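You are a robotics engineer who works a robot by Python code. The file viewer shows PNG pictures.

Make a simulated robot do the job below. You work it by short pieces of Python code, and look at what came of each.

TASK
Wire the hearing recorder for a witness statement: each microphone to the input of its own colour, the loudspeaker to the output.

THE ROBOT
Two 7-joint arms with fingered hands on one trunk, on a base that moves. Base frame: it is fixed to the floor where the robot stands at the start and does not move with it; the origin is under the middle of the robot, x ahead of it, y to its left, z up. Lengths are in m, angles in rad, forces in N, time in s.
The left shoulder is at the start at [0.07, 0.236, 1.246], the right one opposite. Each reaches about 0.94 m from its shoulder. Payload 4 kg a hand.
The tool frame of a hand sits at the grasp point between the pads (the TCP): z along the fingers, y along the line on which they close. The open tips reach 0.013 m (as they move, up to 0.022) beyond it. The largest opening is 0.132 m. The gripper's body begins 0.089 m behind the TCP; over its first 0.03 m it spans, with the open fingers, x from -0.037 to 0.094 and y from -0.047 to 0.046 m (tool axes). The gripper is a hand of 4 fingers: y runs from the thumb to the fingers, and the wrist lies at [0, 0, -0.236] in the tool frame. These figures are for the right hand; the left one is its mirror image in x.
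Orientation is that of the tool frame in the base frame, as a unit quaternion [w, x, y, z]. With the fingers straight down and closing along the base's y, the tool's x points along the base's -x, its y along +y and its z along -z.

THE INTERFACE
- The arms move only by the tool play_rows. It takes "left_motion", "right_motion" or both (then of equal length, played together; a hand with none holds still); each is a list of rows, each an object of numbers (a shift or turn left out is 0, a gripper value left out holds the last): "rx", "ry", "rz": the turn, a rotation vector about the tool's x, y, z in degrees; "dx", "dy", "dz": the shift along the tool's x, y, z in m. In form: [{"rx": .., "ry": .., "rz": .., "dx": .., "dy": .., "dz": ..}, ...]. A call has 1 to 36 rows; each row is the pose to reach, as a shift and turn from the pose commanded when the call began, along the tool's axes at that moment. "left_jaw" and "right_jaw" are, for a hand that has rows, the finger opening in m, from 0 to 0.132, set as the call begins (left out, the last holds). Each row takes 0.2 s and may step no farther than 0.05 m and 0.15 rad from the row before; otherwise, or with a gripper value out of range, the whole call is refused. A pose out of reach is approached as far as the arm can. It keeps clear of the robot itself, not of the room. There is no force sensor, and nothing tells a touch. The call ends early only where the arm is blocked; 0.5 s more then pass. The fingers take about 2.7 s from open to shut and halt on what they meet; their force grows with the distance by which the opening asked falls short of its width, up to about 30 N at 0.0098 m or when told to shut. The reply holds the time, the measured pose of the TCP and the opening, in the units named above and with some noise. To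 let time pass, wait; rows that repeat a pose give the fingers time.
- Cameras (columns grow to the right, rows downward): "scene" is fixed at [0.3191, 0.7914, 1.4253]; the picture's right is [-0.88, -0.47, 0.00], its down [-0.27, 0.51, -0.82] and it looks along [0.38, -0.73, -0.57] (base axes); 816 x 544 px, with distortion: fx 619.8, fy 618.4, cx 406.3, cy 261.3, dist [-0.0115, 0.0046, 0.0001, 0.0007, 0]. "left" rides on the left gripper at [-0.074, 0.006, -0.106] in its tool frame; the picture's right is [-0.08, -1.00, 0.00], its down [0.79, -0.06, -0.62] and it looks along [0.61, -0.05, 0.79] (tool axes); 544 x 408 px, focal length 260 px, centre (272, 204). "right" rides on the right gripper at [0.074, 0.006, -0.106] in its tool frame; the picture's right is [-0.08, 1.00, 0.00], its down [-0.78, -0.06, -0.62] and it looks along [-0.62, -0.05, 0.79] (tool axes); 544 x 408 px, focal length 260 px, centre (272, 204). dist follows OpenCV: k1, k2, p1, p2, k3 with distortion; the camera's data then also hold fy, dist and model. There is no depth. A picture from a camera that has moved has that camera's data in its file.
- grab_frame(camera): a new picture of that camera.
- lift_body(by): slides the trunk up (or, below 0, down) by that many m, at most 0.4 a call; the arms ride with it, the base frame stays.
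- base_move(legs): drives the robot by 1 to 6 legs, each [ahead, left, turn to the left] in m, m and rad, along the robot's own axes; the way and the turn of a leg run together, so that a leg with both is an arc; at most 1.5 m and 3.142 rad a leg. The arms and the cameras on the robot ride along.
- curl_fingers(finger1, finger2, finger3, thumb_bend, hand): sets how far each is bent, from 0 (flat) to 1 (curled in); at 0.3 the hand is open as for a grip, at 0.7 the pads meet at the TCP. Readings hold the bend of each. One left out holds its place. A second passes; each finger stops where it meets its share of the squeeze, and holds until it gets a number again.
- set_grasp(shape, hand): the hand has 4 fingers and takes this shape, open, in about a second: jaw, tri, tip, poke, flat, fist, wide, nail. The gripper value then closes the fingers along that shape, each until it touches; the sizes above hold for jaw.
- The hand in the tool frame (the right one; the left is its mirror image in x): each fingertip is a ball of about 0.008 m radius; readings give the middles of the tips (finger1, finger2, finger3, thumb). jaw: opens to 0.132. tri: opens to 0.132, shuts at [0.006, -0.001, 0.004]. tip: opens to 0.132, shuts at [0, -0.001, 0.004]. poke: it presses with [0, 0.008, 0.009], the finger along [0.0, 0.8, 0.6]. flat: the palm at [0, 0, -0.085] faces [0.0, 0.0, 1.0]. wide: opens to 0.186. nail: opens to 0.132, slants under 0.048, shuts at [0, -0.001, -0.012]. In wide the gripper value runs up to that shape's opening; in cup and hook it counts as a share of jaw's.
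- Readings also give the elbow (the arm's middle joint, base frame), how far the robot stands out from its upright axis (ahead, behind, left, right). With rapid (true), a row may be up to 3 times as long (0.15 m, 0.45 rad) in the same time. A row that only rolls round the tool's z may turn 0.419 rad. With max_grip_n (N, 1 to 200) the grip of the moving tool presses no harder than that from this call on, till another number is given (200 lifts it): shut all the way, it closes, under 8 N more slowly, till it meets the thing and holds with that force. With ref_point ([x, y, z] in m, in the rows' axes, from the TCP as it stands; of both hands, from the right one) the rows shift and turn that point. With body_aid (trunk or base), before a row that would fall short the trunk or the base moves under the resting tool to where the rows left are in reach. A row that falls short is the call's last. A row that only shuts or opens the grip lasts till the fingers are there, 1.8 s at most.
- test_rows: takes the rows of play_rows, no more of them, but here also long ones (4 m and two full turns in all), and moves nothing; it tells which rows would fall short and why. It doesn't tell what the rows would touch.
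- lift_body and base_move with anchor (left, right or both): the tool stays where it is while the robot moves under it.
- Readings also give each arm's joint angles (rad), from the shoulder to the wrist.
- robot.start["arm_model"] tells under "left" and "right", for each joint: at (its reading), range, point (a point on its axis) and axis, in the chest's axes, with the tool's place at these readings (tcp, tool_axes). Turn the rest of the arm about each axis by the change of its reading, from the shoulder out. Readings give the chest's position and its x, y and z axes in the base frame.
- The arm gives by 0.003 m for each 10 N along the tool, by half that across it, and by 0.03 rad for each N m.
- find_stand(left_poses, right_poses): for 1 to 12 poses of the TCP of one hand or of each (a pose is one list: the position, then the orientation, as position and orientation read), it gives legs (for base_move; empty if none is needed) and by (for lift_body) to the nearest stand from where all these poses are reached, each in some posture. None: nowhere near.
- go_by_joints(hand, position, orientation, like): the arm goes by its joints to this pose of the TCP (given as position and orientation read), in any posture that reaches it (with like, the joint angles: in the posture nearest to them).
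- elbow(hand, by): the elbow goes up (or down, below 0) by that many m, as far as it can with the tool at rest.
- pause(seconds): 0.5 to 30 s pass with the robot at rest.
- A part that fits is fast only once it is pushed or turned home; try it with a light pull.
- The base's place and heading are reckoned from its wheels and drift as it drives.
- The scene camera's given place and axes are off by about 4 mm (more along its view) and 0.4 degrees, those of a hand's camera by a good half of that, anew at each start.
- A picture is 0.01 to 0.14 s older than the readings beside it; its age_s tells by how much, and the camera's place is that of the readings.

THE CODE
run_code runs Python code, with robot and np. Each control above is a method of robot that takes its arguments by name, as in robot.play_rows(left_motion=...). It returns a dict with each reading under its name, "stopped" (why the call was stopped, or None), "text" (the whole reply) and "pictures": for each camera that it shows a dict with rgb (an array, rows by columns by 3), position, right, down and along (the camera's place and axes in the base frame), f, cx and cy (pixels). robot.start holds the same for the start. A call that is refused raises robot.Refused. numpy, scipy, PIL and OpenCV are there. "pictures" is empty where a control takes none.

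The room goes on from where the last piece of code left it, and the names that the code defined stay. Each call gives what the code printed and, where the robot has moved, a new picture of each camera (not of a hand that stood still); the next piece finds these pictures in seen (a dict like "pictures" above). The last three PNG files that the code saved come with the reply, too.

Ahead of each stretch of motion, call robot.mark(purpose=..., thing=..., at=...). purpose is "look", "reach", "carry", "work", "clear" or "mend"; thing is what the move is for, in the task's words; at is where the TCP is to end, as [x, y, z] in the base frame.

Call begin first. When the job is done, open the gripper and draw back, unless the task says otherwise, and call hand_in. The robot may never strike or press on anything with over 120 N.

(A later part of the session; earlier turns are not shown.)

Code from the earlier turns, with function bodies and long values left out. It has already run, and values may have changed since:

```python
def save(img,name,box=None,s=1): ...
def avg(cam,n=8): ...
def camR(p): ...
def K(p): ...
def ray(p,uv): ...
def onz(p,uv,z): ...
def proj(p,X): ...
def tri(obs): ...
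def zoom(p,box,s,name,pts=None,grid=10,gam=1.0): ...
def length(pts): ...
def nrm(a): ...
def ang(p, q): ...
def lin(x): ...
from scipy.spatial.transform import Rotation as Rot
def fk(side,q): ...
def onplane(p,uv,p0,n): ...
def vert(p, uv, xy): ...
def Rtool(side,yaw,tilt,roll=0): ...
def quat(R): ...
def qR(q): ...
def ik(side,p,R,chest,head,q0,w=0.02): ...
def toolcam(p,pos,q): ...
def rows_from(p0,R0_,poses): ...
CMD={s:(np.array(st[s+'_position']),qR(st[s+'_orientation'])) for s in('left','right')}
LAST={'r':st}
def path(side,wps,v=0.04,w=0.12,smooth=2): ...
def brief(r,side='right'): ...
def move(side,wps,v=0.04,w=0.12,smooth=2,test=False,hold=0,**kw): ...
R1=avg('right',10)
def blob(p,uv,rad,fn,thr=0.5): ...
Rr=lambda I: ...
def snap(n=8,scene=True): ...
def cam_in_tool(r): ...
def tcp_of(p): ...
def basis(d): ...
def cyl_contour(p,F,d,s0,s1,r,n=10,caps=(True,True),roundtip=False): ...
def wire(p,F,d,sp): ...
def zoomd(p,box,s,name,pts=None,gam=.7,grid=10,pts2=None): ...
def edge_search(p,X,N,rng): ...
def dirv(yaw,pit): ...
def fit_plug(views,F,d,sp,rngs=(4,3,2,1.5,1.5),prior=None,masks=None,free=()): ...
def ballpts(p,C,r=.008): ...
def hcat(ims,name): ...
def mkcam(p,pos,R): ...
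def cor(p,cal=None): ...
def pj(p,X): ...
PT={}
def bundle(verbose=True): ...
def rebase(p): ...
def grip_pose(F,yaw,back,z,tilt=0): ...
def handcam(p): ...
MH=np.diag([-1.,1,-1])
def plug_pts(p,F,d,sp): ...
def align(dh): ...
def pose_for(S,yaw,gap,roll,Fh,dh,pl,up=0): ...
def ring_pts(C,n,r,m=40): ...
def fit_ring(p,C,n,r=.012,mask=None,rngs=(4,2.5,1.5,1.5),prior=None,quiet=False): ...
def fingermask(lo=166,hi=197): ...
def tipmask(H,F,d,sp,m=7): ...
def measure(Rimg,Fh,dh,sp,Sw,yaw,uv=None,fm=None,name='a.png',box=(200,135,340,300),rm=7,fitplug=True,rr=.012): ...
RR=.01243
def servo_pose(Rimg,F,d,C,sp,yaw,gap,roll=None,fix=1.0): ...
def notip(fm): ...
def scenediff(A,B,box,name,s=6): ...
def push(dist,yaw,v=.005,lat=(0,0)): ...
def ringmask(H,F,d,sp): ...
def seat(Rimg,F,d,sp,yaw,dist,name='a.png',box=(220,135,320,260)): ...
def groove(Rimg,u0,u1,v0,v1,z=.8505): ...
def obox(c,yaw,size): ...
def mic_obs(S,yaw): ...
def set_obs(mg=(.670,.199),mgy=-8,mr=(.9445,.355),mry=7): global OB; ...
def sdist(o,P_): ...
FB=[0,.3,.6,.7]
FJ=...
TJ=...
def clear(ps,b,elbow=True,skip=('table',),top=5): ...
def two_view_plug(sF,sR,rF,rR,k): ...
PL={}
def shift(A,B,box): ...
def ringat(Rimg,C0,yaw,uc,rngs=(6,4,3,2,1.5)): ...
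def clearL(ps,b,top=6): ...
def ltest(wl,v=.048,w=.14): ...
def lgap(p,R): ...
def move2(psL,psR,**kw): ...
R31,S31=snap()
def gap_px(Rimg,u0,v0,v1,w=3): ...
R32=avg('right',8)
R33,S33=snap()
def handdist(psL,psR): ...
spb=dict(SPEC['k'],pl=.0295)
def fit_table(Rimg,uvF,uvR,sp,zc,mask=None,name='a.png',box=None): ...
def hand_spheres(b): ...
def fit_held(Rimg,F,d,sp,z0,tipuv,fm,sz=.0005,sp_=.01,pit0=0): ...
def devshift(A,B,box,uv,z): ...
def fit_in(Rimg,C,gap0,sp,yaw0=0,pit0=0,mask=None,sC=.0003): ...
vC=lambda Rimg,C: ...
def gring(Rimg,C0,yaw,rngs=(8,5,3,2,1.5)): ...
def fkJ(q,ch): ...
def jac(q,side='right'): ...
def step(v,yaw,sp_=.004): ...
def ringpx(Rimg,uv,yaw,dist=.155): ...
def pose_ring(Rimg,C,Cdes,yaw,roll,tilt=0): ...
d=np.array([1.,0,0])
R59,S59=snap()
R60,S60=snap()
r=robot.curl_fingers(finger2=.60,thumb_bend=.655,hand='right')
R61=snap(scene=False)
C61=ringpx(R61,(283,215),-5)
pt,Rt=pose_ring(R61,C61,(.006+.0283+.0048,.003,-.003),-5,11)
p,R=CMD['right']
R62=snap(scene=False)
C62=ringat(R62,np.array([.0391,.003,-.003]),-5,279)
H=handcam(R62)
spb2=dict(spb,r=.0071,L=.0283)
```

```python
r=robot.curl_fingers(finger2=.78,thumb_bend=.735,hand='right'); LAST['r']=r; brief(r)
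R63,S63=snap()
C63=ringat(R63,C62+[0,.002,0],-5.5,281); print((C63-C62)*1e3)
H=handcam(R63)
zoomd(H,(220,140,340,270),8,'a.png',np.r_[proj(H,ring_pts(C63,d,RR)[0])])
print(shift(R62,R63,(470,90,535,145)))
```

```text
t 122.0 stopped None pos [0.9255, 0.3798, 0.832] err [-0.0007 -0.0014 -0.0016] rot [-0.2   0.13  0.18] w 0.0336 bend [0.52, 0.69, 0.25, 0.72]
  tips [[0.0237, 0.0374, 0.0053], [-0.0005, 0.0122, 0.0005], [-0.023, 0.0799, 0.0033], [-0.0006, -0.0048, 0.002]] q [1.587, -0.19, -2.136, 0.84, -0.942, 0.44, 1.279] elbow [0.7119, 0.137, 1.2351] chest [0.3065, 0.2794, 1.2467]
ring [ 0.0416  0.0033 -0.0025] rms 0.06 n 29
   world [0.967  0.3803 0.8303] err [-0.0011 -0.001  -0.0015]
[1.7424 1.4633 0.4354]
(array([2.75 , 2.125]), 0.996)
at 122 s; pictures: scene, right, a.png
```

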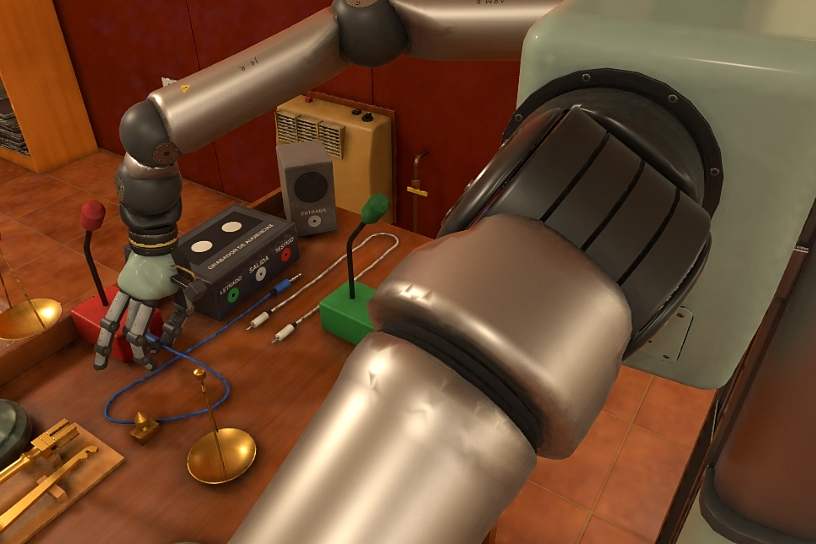

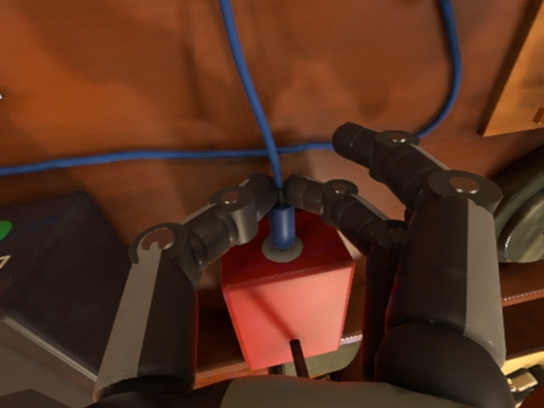

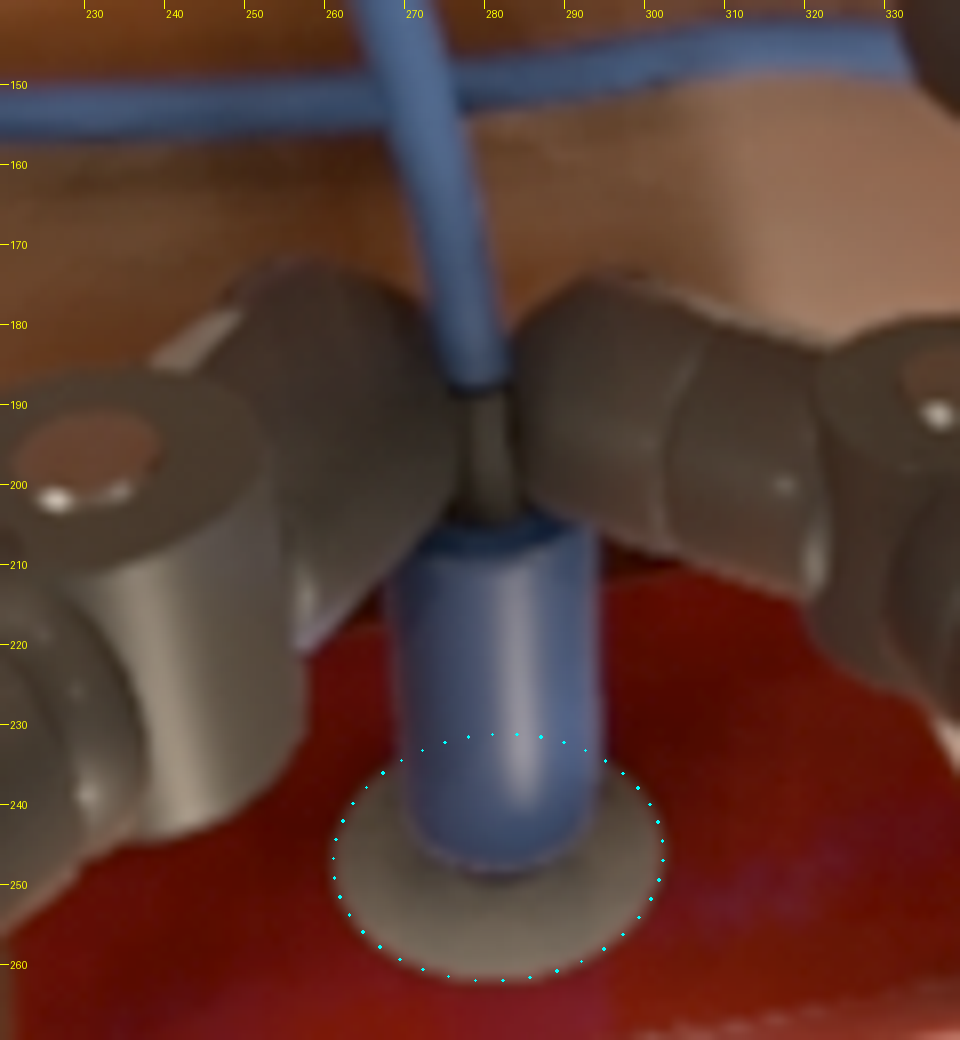

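```python
p,R=CMD['right']
robot.mark(purpose='work',thing='blue plug into the red microphone',at=list(map(float,p+[.007,-.001,0])))
step([11.5,-2.8,.6],-5.3)
R64,S64=snap()
C64=ringat(R64,C63+[-.006,0,0],-5.5,281); print((C64-C63)*1e3)
H=handcam(R64)
zoomd(H,(220,140,340,270),8,'a.png',np.r_[proj(H,ring_pts(C64,d,RR)[0])])
print(gap_px(R64,281,235,265))
```

```text
t 123.2 stopped None pos [0.9324, 0.3796, 0.8326] err [-0.005   0.0023 -0.0016] rot [0.04 0.45 0.32] w 0.0373 bend [0.52, 0.7, 0.25, 0.68]
  tips [[0.0237, 0.0374, 0.0053], [-0.0006, 0.0099, 0.0011], [-0.023, 0.0799, 0.0033], [-0.0006, -0.0082, 0.0015]] q [1.576, -0.211, -2.157, 0.775, -0.937, 0.485, 1.253] elbow [0.7062, 0.1421, 1.2289] chest [0.3045, 0.2813, 1.2465]
ring [ 0.0353  0.0019 -0.0023] rms 0.05 n 29
   world [0.9675 0.3786 0.8292] err [-0.0054  0.0019 -0.0029]
[-6.29   -1.3994  0.1338]
(np.float64(247.25), np.float64(254.8), np.float64(7.55))
at 123 s; pictures: scene, right, a.png
```

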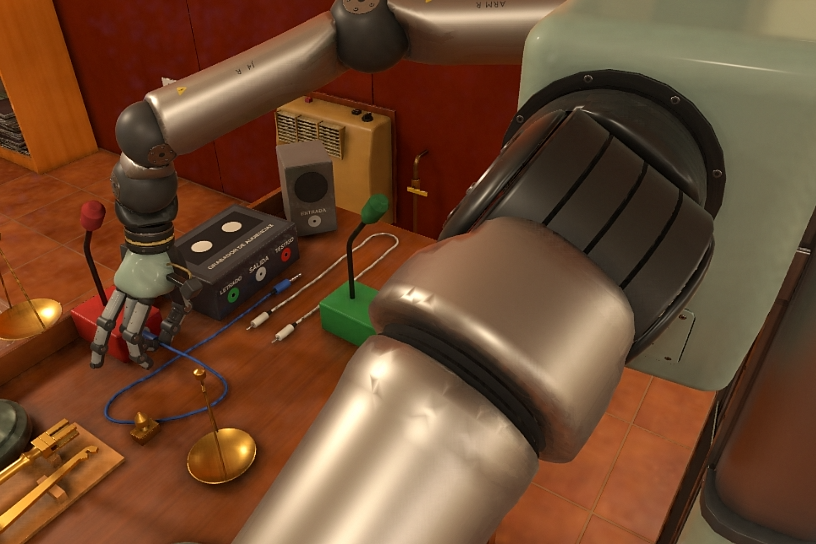

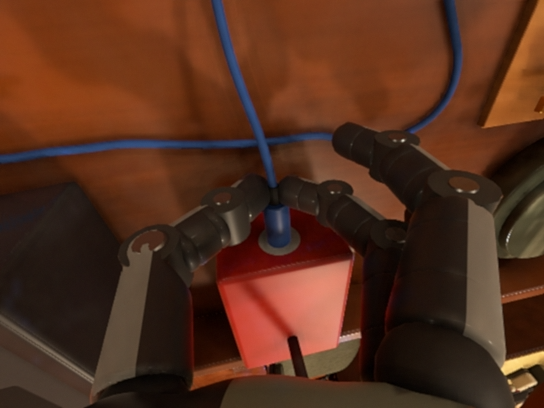

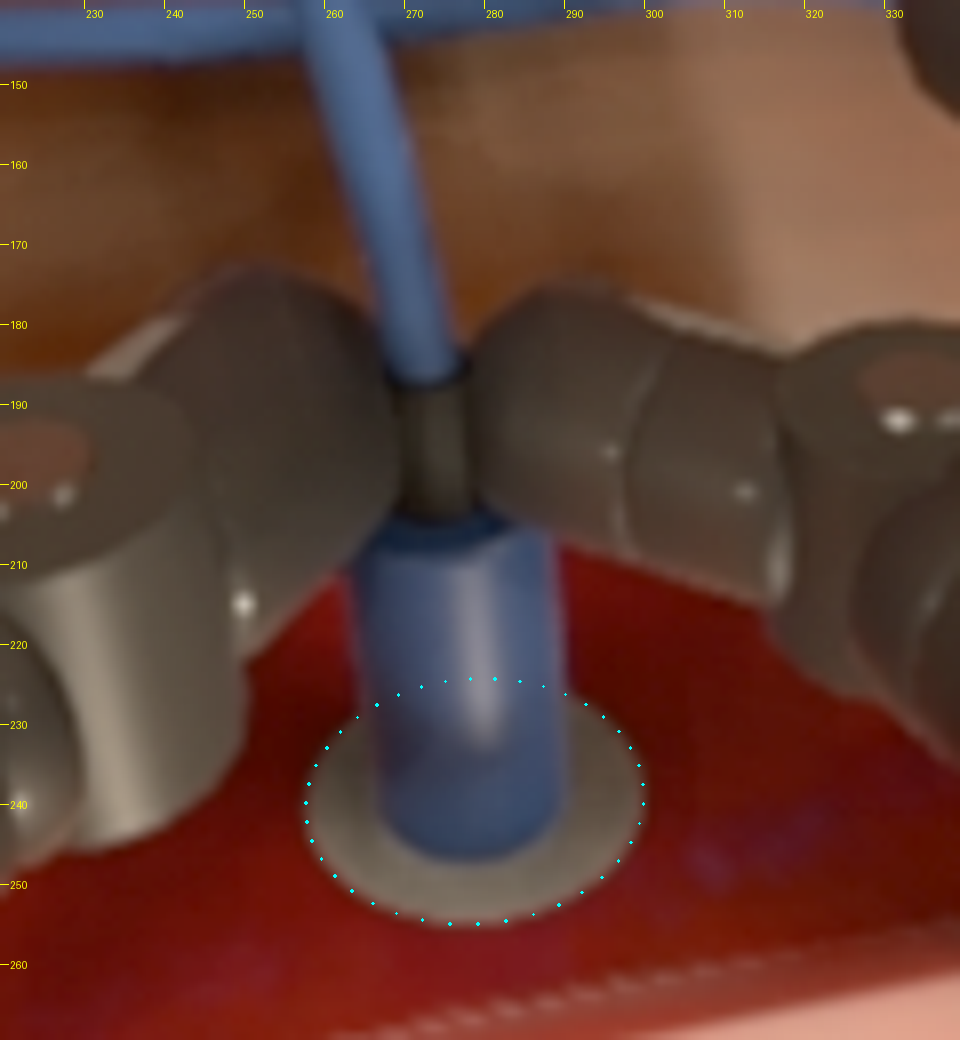

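```python
step([2.5,0,.3],-5.3)
R65,S65=snap()
C65=ringat(R65,C64,-5.5,279); print((C65-C64)*1e3)
H=handcam(R65)
zoomd(H,(220,140,340,270),8,'a.png',np.r_[proj(H,ring_pts(C65,d,RR)[0]),wire(H,C65,d,spb2)[:0]])
print(gap_px(R64,278,235,265),gap_px(R65,278,235,265))
for k in(R31,R32,R33): 
    print([gap_px(k,u,215,250) for u in(287,290)])
```

```text
t 123.7 stopped None pos [0.9327, 0.3793, 0.8325] err [-0.0072  0.0022 -0.002 ] rot [0.17 0.56 0.33] w 0.0364 bend [0.52, 0.7, 0.25, 0.69]
  tips [[0.0237, 0.0374, 0.0053], [-0.0006, 0.0117, 0.0014], [-0.023, 0.0799, 0.0033], [0.0006, -0.0083, 0.0016]] q [1.571, -0.22, -2.164, 0.756, -0.937, 0.499, 1.246] elbow [0.7077, 0.1467, 1.2315] chest [0.3028, 0.2811, 1.2466]
ring [ 0.0349  0.0022 -0.002 ] rms 0.07 n 29
   world [0.9673 0.3786 0.8293] err [-0.0076  0.0018 -0.0034]
[-0.4689  0.2891  0.2843]
(np.float64(247.4), np.float64(254.9), np.float64(7.5)) (np.float64(247.2), np.float64(254.85), np.float64(7.65))
[(np.float64(222.5), np.float64(229.8), np.float64(7.3)), (np.float64(222.5), np.float64(229.8), np.float64(7.3))]
[(np.float64(218.65), np.float64(225.8), np.float64(7.15)), (np.float64(218.65), np.float64(225.8), np.float64(7.15))]
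[(np.float64(218.4), np.float64(225.75), np.float64(7.35)), (np.float64(218.1), np.float64(225.6), np.float64(7.5))]
at 124 s; pictures: scene, a.png
```

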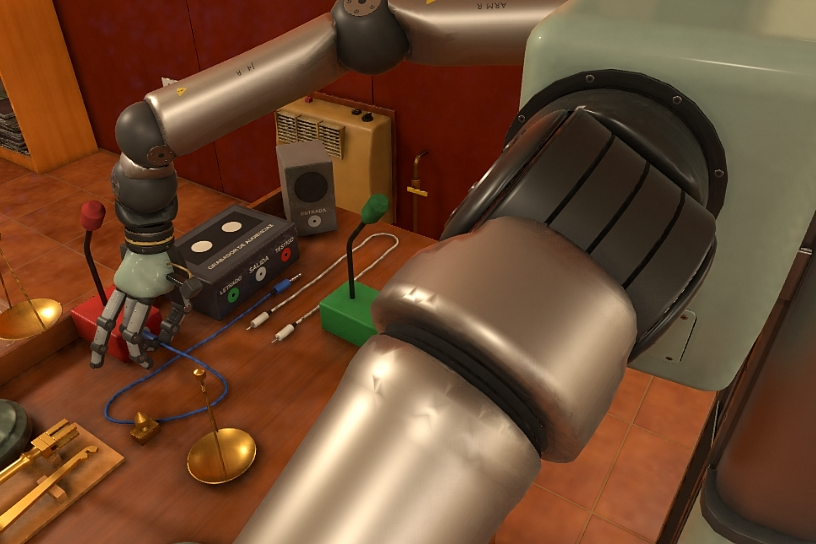

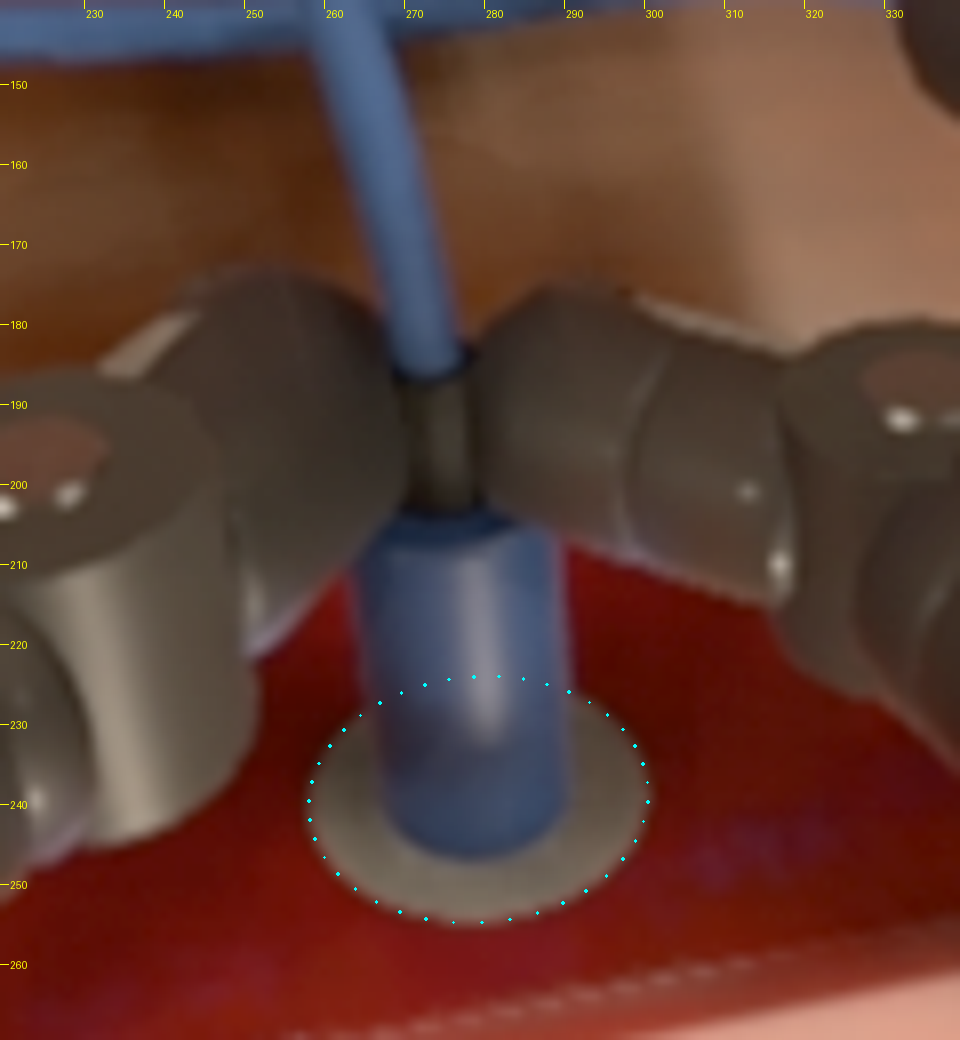

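```python
p,R=CMD['right']
robot.mark(purpose='clear',thing='blue plug in the red microphone',at=list(map(float,p+[-.010,.003,-.001])))
step([-10.2,2.3,-1.2],-5.3,.006)
R66=snap(scene=False); print('light pull',gap_px(R66,278,235,265))
r=robot.curl_fingers(finger2=.58,thumb_bend=.62,hand='right'); LAST['r']=r; brief(r)
R67,S67=snap()
C67=ringat(R67,C64,-5.5,279)
zoomd(handcam(R67),(220,140,340,270),8,'a.png',proj(handcam(R67),ring_pts(C67,d,RR)[0]))
print([gap_px(R67,u,235,265) for u in(276,279,282)])
print(PL,PT)
```

```text
t 124.7 stopped None pos [0.9304, 0.3798, 0.8328] err [ 0.0004 -0.0005 -0.0005] rot [ 0.14 -0.2  -0.2 ] w 0.0363 bend [0.52, 0.7, 0.25, 0.69]
  tips [[0.0237, 0.0374, 0.0053], [-0.0006, 0.0117, 0.0014], [-0.023, 0.0799, 0.0033], [0.0006, -0.0083, 0.0016]] q [1.581, -0.195, -2.136, 0.813, -0.942, 0.449, 1.267] elbow [0.7097, 0.1361, 1.2348] chest [0.3064, 0.2805, 1.2461]
light pull (np.float64(247.95), np.float64(255.75), np.float64(7.8))
t 126.0 stopped None pos [0.9301, 0.3786, 0.8329] err [ 0.0001 -0.0017 -0.0004] rot [ 0.14 -0.08 -0.19] w 0.0493 bend [0.52, 0.57, 0.25, 0.62]
  tips [[0.0237, 0.0374, 0.0053], [0.0, 0.0309, 0.0046], [-0.023, 0.0799, 0.0033], [0.0002, -0.0227, 0.0027]] q [1.583, -0.192, -2.135, 0.819, -0.944, 0.447, 1.269] elbow [0.7135, 0.136, 1.237] chest [0.3059, 0.2801, 1.2461]
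ring [ 0.0363  0.0032 -0.0029] rms 0.07 n 29
   world [0.9667 0.3794 0.8301] err [ 0.0001 -0.0013 -0.001 ]
[(np.float64(247.1), np.float64(254.85), np.float64(7.75)), (np.float64(247.5), np.float64(255.0), np.float64(7.5)), (np.float64(247.5), np.float64(255.0), np.float64(7.5))]
{'b2': (array([0.8253, 0.1641, 0.8073]), np.float64(-100.19286982849445)), 'b1': (array([0.8762, 0.1559, 0.8073]), np.float64(-99.87795973913285)), 'w1': (array([0.8614, 0.2678, 0.8073]), np.float64(84.25848837137329)), 'w2': (array([0.8102, 0.2735, 0.8073]), np.float64(84.38616923116496))} {'rg': array([0.9122, 0.2486, 0.8322]), 'rs': array([0.9096, 0.1849, 0.8322]), 'rr': array([0.907 , 0.121 , 0.8322]), 'spk': array([0.9266, 0.0079, 0.8329]), 'mr': array([0.9437, 0.3559, 0.8327]), 'd1': array([0.9926, 0.1472, 0.8771]), 'd2': array([0.9953, 0.2154, 0.8771]), 'b1j': array([0.8827, 0.1932, 0.8077]), 'b2j': array([0.832 , 0.202 , 0.8075]), 'w1j': array([0.8573, 0.2298, 0.8075]), 'w2j': array([0.8061, 0.2352, 0.8075]), 'k2t': array([0.6026, 0.4336, 0.809 ]), 'k2f': array([0.599 , 0.4072, 0.8077]), 'k2r': array([0.5961, 0.3798, 0.8075]), 'k1f': array([0.6505, 0.4006, 0.808 ]), 'k1r': array([0.6475, 0.3739, 0.808 ]), 'seal': array([0.8482, 0.4901, 0.8421])}
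at 126 s; pictures: scene, right, a.png
```

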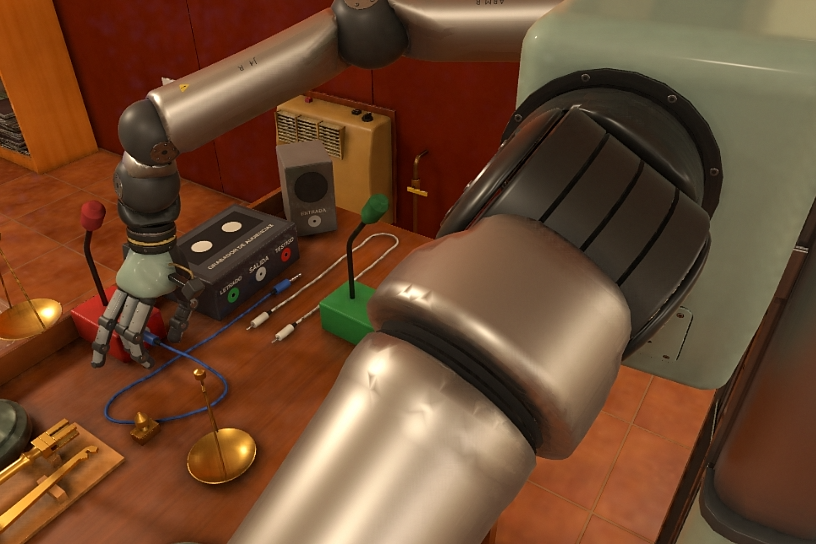

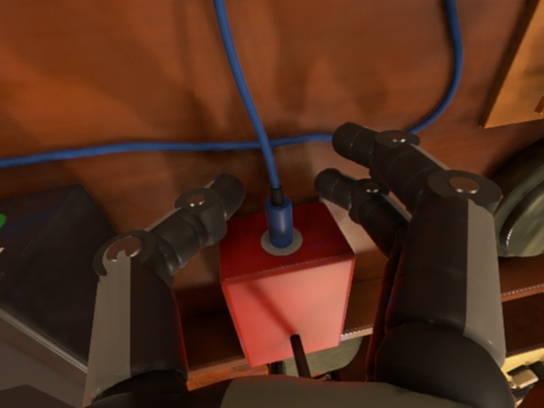

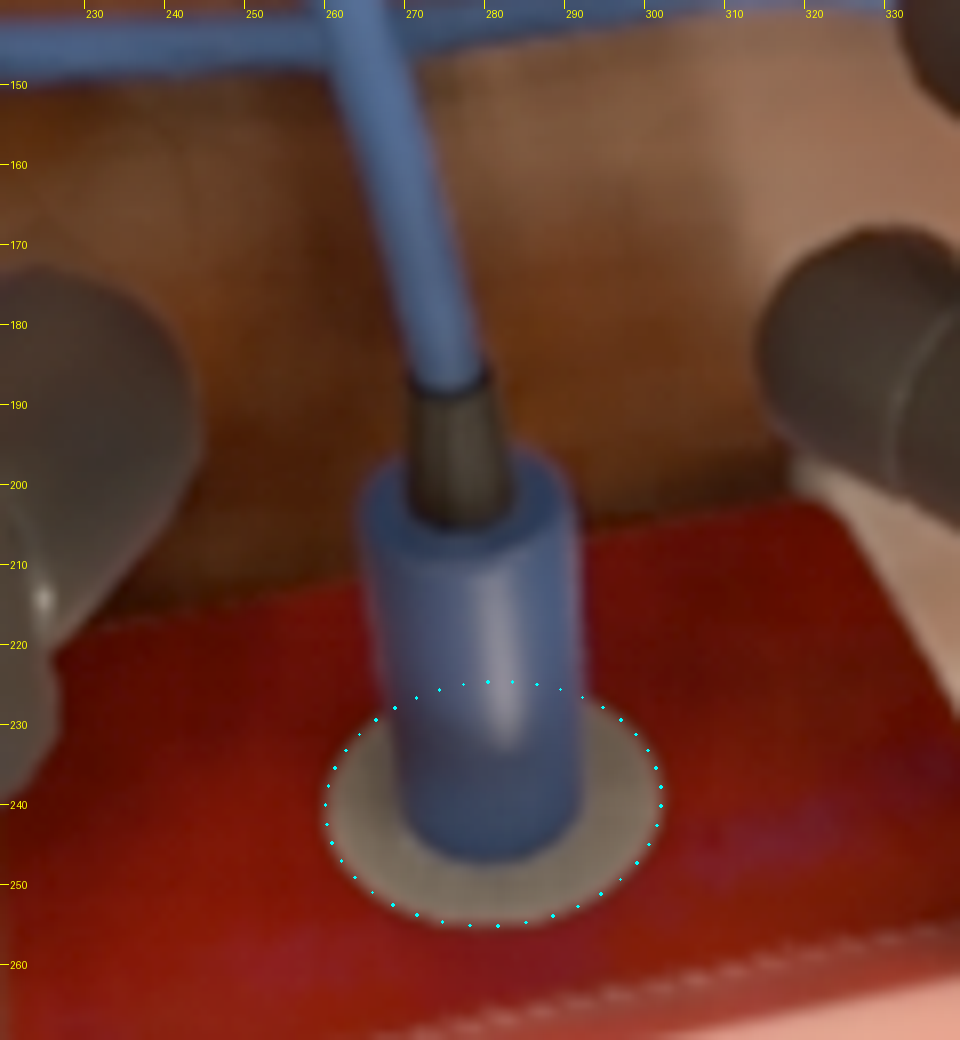

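```python
print(FB); print(FJ.round(4).tolist()); print(TJ.round(4).tolist())
zoom(S67,(220,130,420,360),6,'a.png',gam=.75)
zoom(R1,(0,0,544,408),2,'b.png',gam=.75,grid=50)
```

```text
[0, 0.3, 0.6, 0.7]
[[[0.103, 0.0125], [0.087, 0.034], [0.066, 0.058]], [[0.074, -0.005], [0.0645, 0.024], [0.0536, 0.053]], [[0.024, -0.0055], [0.036, 0.018], [0.045, 0.048]], [[0.008, -0.0055], [0.024, 0.016], [0.04, 0.047]]]
[[[-0.105, 0.013], [-0.09, 0.033], [-0.068, 0.055]], [[-0.076, -0.004], [-0.067, 0.02], [-0.0555, 0.048]], [[-0.026, -0.004], [-0.033, 0.017], [-0.047, 0.045]], [[-0.01, -0.003], [-0.0205, 0.0157], [-0.0385, 0.043]]]
at 126 s; pictures: a.png, b.png
```

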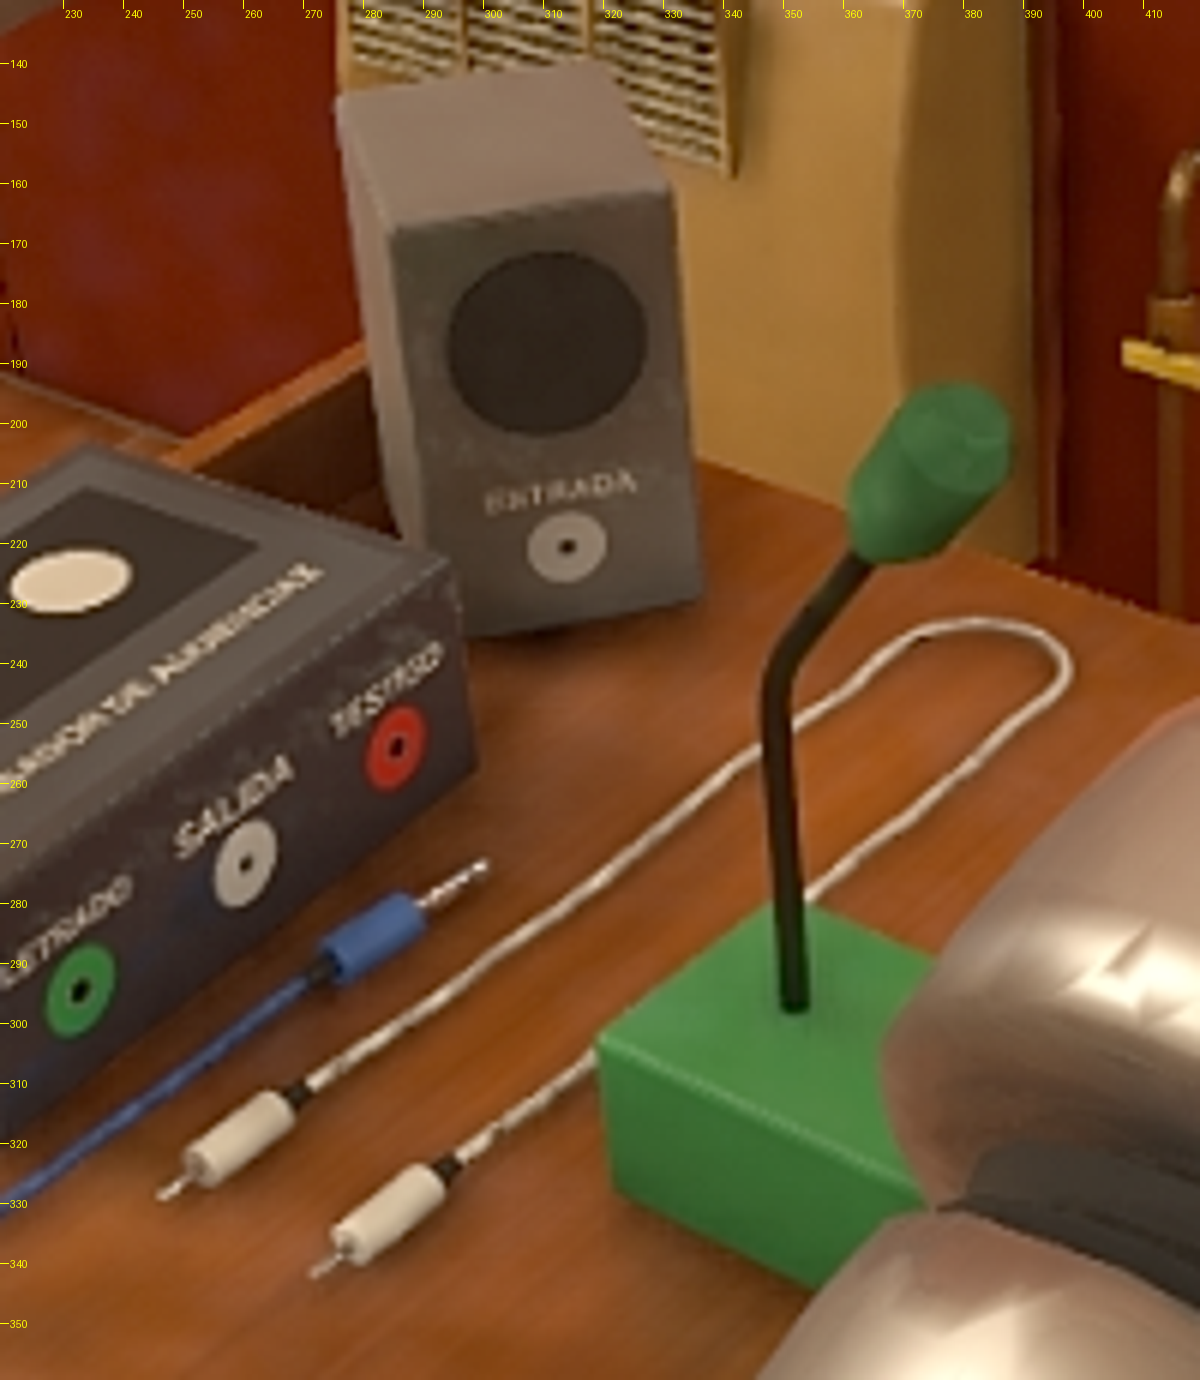

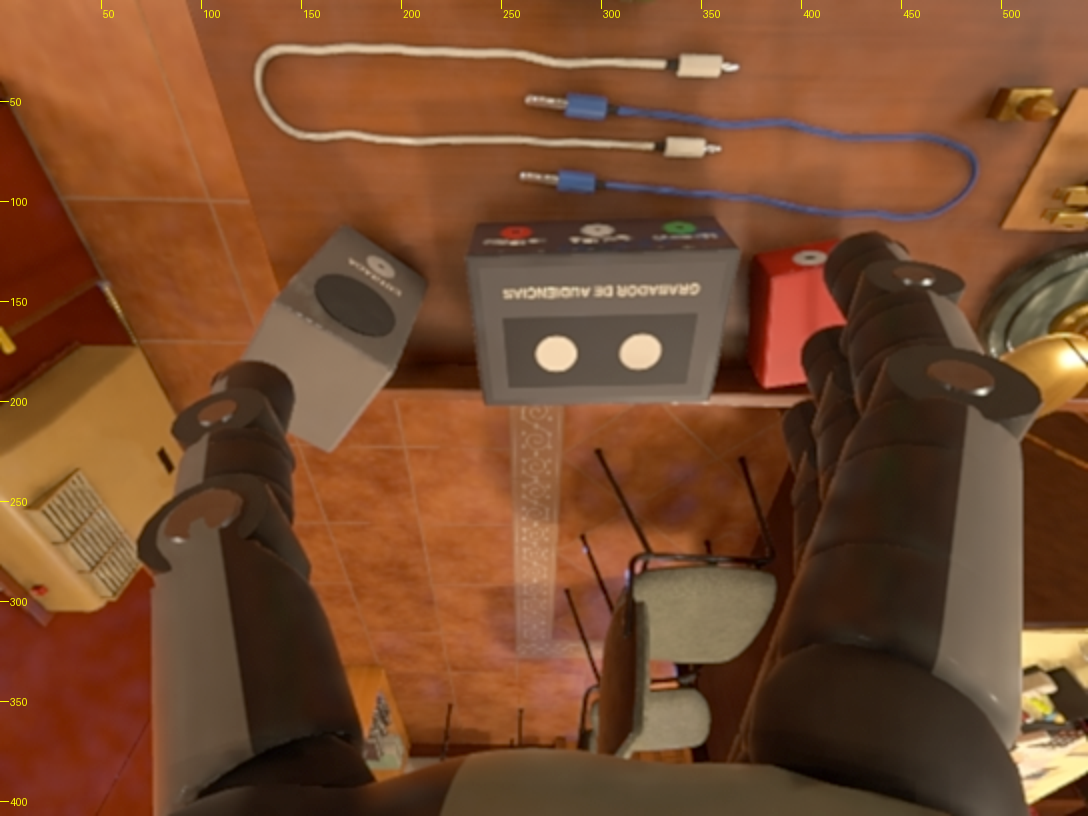

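```python
FB=[0,.15,.25,.3,.6,.7]
def _ip(J,b,B=[0,.3,.6,.7]): return np.array([[np.interp(b,B,J[:,k,c]) for c in(0,1)] for k in range(3)])
if len(FJ)==4:
    FJ0,TJ0=FJ.copy(),TJ.copy()
    FJ=np.array([_ip(FJ0,b) for b in FB]); TJ=np.array([_ip(TJ0,b) for b in FB]); FJ[1,0]=[.090,.001]; FJ[2,0]=[.080,-.0033]
# red mic moved
Rm=Rot.from_euler('z',-5.3,degrees=True).as_matrix(); c0=np.array([.9665,.3797,0])
L_=lambda x,z:c0+Rm@[x,0,0]+[0,0,z]
OB['rbase']=('box',L_(.055,.826),Rm,np.array([.055,.037,.026])); OB['rneck']=('cap',L_(.076,.85),L_(.076,.95),.005); OB['rneck2']=('cap',L_(.076,.95),L_(.047,.992),.005); OB['rhead']=('cap',L_(.043,.999),L_(.025,1.028),.018)
OB['b2']=('cap',L_(0,.83),L_(-.04,.83),.007)
OB['table']=('box',np.array([.835,.4,.7755]),OB['table'][2],OB['table'][3])
def clr(p,Rw,b,skip=(),top=4):
    Sp,nm=hand_spheres(b); P_=p+Sp[:,:3]@Rw.T; out=[]
    for k,o in OB.items():
        if k in skip: continue
        dd=sdist(o,P_)-Sp[:,3]
        for n_ in set(nm):
            m=np.array(nm)==n_; out.append((round(float(dd[m].min())*1e3,1),k,n_))
    return sorted(out)[:top]
def RW(yaw,tilt,roll): return Rtool('right',yaw,tilt,roll)@MH
Ssp=np.array([.928,.008,.830])
for tilt,roll,b1 in((8,35,.22),(8,40,.22),(8,45,.22),(10,40,.22),(12,35,.22),(12,40,.22),(21,25,.7),(21,30,.7)):
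    Rw=RW(-44,tilt,roll); p=Ssp-nrm(np.radians(-44))*.029-Rw@np.array([0,.003,-.0068])
    print(tilt,roll,clr(p,Rw,[b1,.67,0.,.69],top=6))
F1=np.array([.8614,.2678,.807])
for tilt,b1 in((8,.22),(10,.2),(12,.18)):
    Rw=RW(84.3,tilt,0); p=F1-nrm(np.radians(84.3))*.023-Rw@np.array([0,.003,-.0074]); print(tilt,p,clr(p,Rw,[b1,.62,.4,.64],top=8))
```

```text
8 35 [(-6.4, 'rec', 'f1'), (3.3, 'spk', 'f3'), (6.3, 'spk', 'palm'), (14.8, 'spk', 'box'), (16.1, 'table', 'th'), (23.1, 'spk', 'th')]
8 40 [(-0.9, 'rec', 'f1'), (2.9, 'spk', 'f3'), (9.1, 'spk', 'palm'), (14.9, 'table', 'th'), (23.0, 'spk', 'box'), (23.1, 'spk', 'th')]
8 45 [(2.9, 'spk', 'f3'), (4.2, 'rec', 'f1'), (13.8, 'table', 'th'), (13.9, 'spk', 'palm'), (23.1, 'spk', 'th'), (23.3, 'spk', 'f2')]
10 40 [(-1.5, 'rec', 'f1'), (4.4, 'spk', 'f3'), (12.7, 'spk', 'palm'), (14.9, 'table', 'th'), (23.4, 'spk', 'f2'), (23.7, 'spk', 'box')]
12 35 [(-7.7, 'rec', 'f1'), (6.3, 'spk', 'f3'), (14.2, 'spk', 'palm'), (16.1, 'table', 'th'), (16.6, 'spk', 'box'), (23.5, 'spk', 'f2')]
12 40 [(-2.2, 'rec', 'f1'), (5.8, 'spk', 'f3'), (14.9, 'table', 'th'), (16.4, 'spk', 'palm'), (23.5, 'spk', 'f2'), (24.0, 'spk', 'th')]
21 25 [(12.9, 'rec', 'f1'), (13.9, 'rec', 'f3'), (14.1, 'spk', 'box'), (16.4, 'spk', 'f3'), (17.2, 'table', 'f1'), (18.5, 'table', 'th')]
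21 30 [(14.9, 'spk', 'f3'), (16.9, 'rec', 'f1'), (17.2, 'table', 'th'), (17.9, 'table', 'f1'), (19.6, 'spk', 'box'), (21.7, 'rec', 'f3')]
8 [0.862  0.2436 0.8143] [(-5.6, 'rec', 'th'), (0.4, 'table', 'f2'), (0.6, 'table', 'f1'), (1.2, 'gbase', 'f1'), (2.3, 'table', 'th'), (3.9, 'table', 'f3'), (27.1, 'rec', 'palm'), (37.4, 'gbase', 'f2')]
10 [0.862  0.2433 0.8143] [(-5.5, 'rec', 'th'), (-0.1, 'gbase', 'f1'), (0.4, 'table', 'f2'), (0.7, 'table', 'f1'), (2.2, 'table', 'th'), (4.7, 'table', 'f3'), (26.1, 'rec', 'palm'), (36.5, 'gbase', 'f2')]
12 [0.8619 0.2431 0.8142] [(-5.4, 'rec', 'th'), (-1.6, 'gbase', 'f1'), (0.4, 'table', 'f2'), (0.7, 'table', 'f1'), (2.2, 'table', 'th'), (5.5, 'table', 'f3'), (25.1, 'rec', 'palm'), (35.6, 'gbase', 'f2')]
at 126 s; pictures: none, as the robot has not moved
```

```python
TW=20
def pick_pose(F,yaw,back,tilt,yoff,z):
    Rw=RW(yaw,tilt,0); a=np.radians(yaw); p=np.array(F)-nrm(a)*back-nrm(a+np.pi/2)*yoff
    p=p-Rw@np.array([0,0,-.004]); p[2]=z; return p,Rw@MH
pg,Rg=pick_pose(F1,84.3,.021,TW,-.005,.8143); print(pg)
print(clr(pg,Rg@MH,[.7,.6,.25,.62],top=8))
p,R=CMD['right']
wps=[(p+[-.012,0,.03],R),(np.array([.885,.35,.895]),Rtool('right',20,5,6)),(np.array([.855,.275,.895]),Rtool('right',70,17,0)),(pg+[0,0,.05],Rg)]
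ps=move('right',wps,v=.04,w=.14,test=True)
clear(ps,[.52,.57,.25,.62],top=7)
```

```text
[0.8542 0.246  0.8143]
[(-7.2, 'table', 'f1'), (0.6, 'table', 'f2'), (1.1, 'rec', 'th'), (2.2, 'table', 'th'), (10.6, 'table', 'f3'), (25.5, 'gbase', 'f2'), (26.1, 'rec', 'palm'), (26.5, 'gbase', 'f1')]
14 every row is in reach
right fingertips at the last pose, as now bent (base frame): [[0.816, 0.228, 0.851], [0.825, 0.249, 0.859], [0.777, 0.275, 0.868], [0.878, 0.243, 0.861]]
14 [('pan2', (0.0128, 'f3', 1)), ('b2', (0.013, 'th', 0)), ('rec', (0.0155, 'th', 13)), ('rhead', (0.0179, 'box', 1)), ('gbase', (0.031, 'f1', 13)), ('rneck2', (0.0315, 'box', 0)), ('rbase', (0.032, 'th', 0))]
at 126 s; pictures: scene
```

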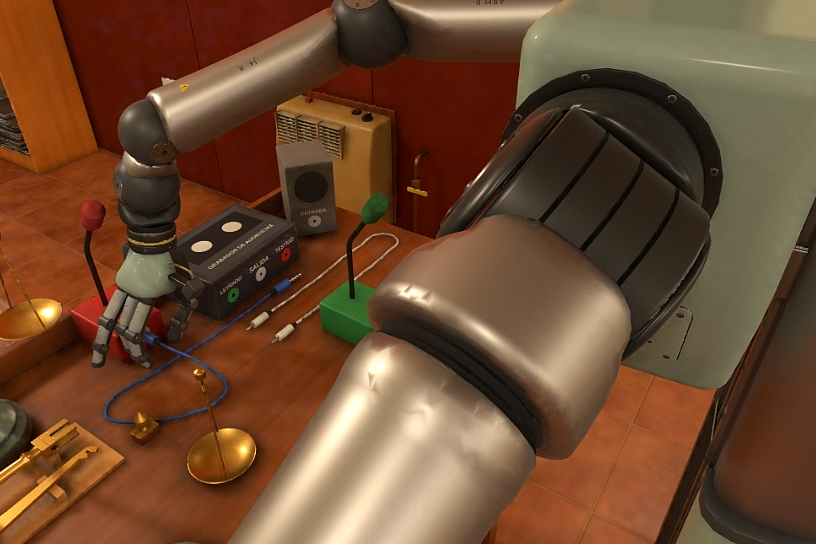

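```python
robot.mark(purpose='reach',thing='white plug for the loudspeaker',at=list(map(float,pg)))
wps[0]=(p+[-.018,-.002,.028],R)
move('right',wps,v=.04,w=.14)
R68,S68=snap()
Hc=cor(R68); print(proj(Hc,F1),proj(Hc,F1-nrm(np.radians(84.3))*.028))
zoom(R68,(200,60,360,220),6,'a.png')
```

```text
t 129.7 stopped None pos [0.8538, 0.2438, 0.8638] err [-0.0004 -0.0022 -0.0005] rot [ 0.13 -0.23 -0.02] w 0.0493 bend [0.52, 0.57, 0.25, 0.62]
  tips [[0.0237, 0.0374, 0.0053], [0.0, 0.0309, 0.0046], [-0.023, 0.0799, 0.0033], [0.0002, -0.0227, 0.0027]] q [1.796, 0.408, -2.201, 1.682, -0.66, 0.208, -0.154] elbow [0.6982, -0.0721, 1.3022] chest [0.3054, 0.2788, 1.2462]
[266.3991 143.5917] [262.215  109.6559]
at 130 s; pictures: scene, right, a.png
```

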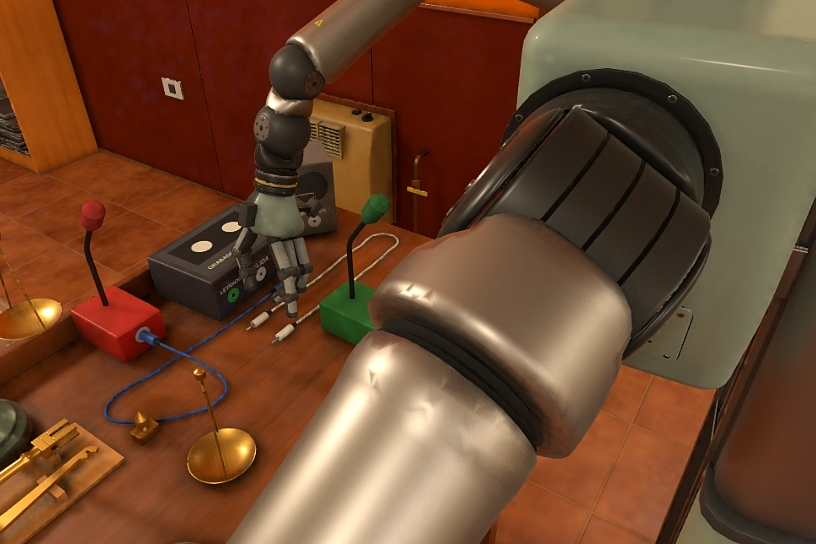

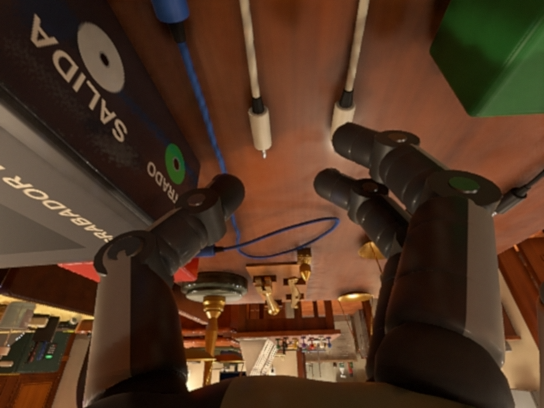

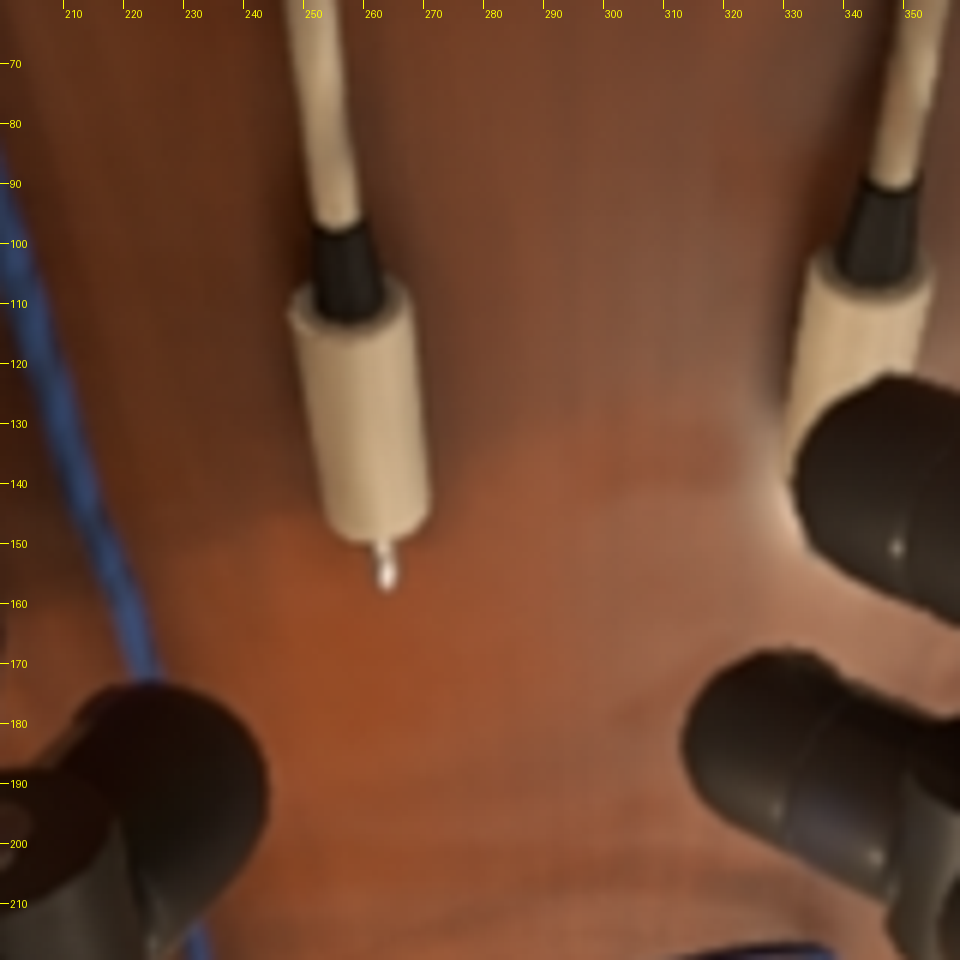

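```python
Hc=cor(R68); spw=dict(r=.0065,L=.028,pr=.00175,pl=.014)
a_=onz(Hc,(262.3,143.5),.807); b_=onz(Hc,(257.8,110),.807); print(a_,b_,np.linalg.norm(a_-b_))
Fw,dw,spw2,E=fit_plug([Hc],a_,(a_-b_)/np.linalg.norm(a_-b_),spw,rngs=(2,1.5,1.5),prior=lambda F,d:np.array([(F[2]-.807)/.0001,d[2]/.002]),free=('r','L','pl'))
zoomd(Hc,(220,80,310,175),9,'a.png',wire(Hc,Fw,dw,spw2),pts2=E[0][0][E[0][2]>0])
t,R=tcp_of(R68); print('tcp',t)
nrec=nrm(np.radians(-2.3))
for uv in((101,57),(175,163)):
    o,dd=ray(Hc,uv); C0=onplane(Hc,uv,np.array([.913,.2,.83]),nrec) if False else o+dd*((np.array([.913,.22,.83])-o)@nrec)/(dd@nrec)
    C,e=fit_ring(Hc,C0,nrec,r=RR,rngs=(5,3,2,1.5))
r=robot.curl_fingers(finger1=1.0,finger2=.6,hand='right'); LAST['r']=r; brief(r)
```

```text
[0.8641 0.2672 0.807 ] [0.8612 0.2397 0.807 ] 0.02764010715804497
F [0.8641 0.2673 0.807 ] yaw 84.01 pitch -0.0 rms 0.08 {'r': np.float64(0.00593), 'L': np.float64(0.02752), 'pl': np.float64(0.01319)}
tcp [0.8556 0.2457 0.863 ]
ring [0.9134 0.1866 0.8292] rms 0.2 n 40
ring [0.9153 0.2511 0.8299] rms 0.1 n 40
t 131.0 stopped None pos [0.8537, 0.2439, 0.8638] err [-0.0005 -0.0021 -0.0005] rot [ 0.13 -0.23 -0.02] w 0.0167 bend [0.82, 0.6, 0.25, 0.62]
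  tips [[0.0227, -0.0102, -0.014], [-0.0005, 0.0249, 0.0053], [-0.023, 0.0799, 0.0033], [0.0002, -0.0227, 0.0027]] q [1.796, 0.408, -2.201, 1.682, -0.66, 0.208, -0.154] elbow [0.6982, -0.0721, 1.3022] chest [0.3054, 0.2789, 1.2462]
at 131 s; pictures: scene, right, a.png
```

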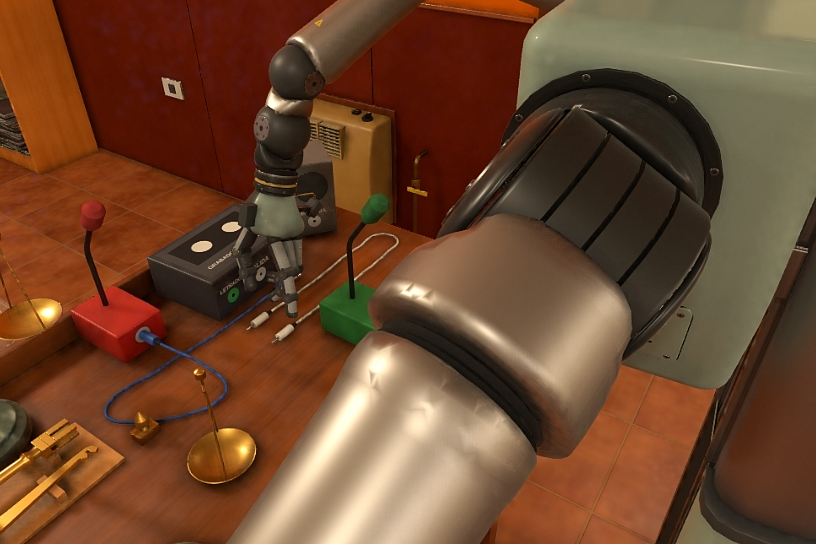

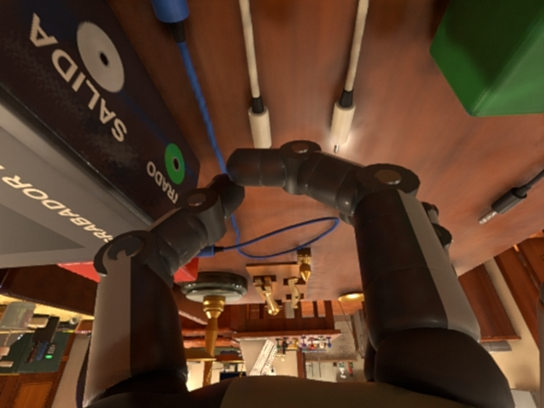

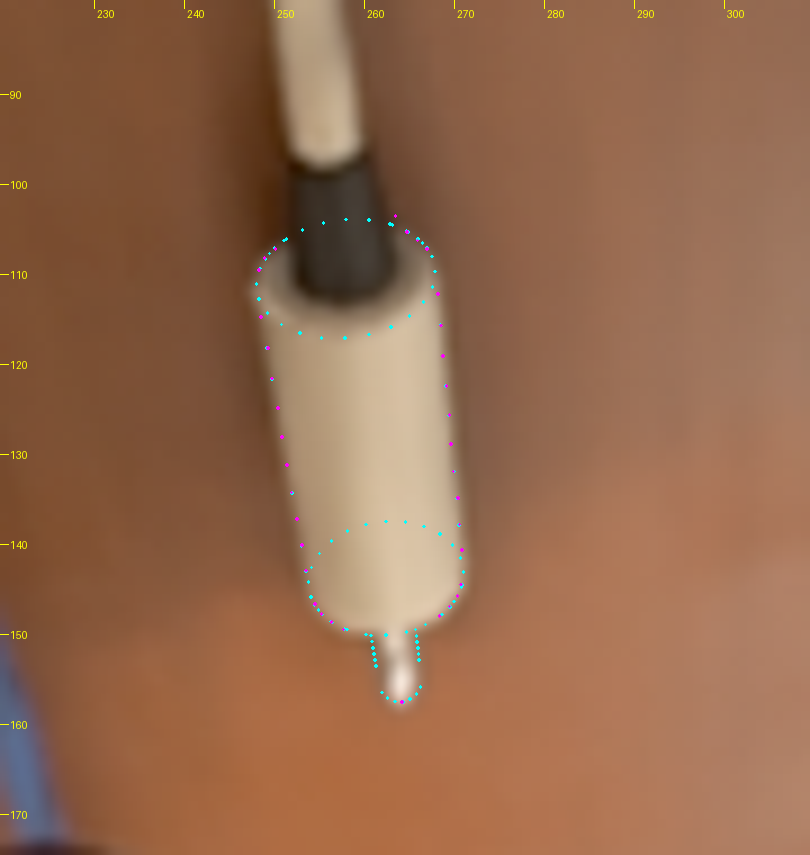

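```python
spw=dict(r=.0059,L=.0275,pr=.00175,pl=.0136)
p,R=CMD['right']; t,_=tcp_of(R68); a=np.radians(84.0)
pg=p+(Fw-t)-nrm(a)*.0224+nrm(a+np.pi/2)*.0068; pg[2]=.8143; Rg=Rtool('right',84.0,TW,0); print(pg-p)
move('right',[(pg+[0,0,.012],Rg),(pg,Rg)],v=.018)
R69,S69=snap()
zoom(R69,(200,120,360,260),6,'a.png')
```

```text
[-0.0006  0.     -0.05  ]
t 132.3 stopped None pos [0.8531, 0.245, 0.8166] err [-0.0005 -0.0011  0.0023] rot [ 0.2  -0.57 -0.19] w 0.0375 bend [1.0, 0.6, 0.25, 0.63]
  tips [[0.0237, -0.0214, -0.044], [-0.0005, 0.0249, 0.0053], [-0.023, 0.0799, 0.0033], [0.0, -0.0219, 0.0043]] q [1.693, 0.38, -2.22, 1.616, -0.613, 0.154, -0.192] elbow [0.7105, -0.0644, 1.2687] chest [0.304, 0.2794, 1.2464]
at 132 s; pictures: scene, right, a.png
```

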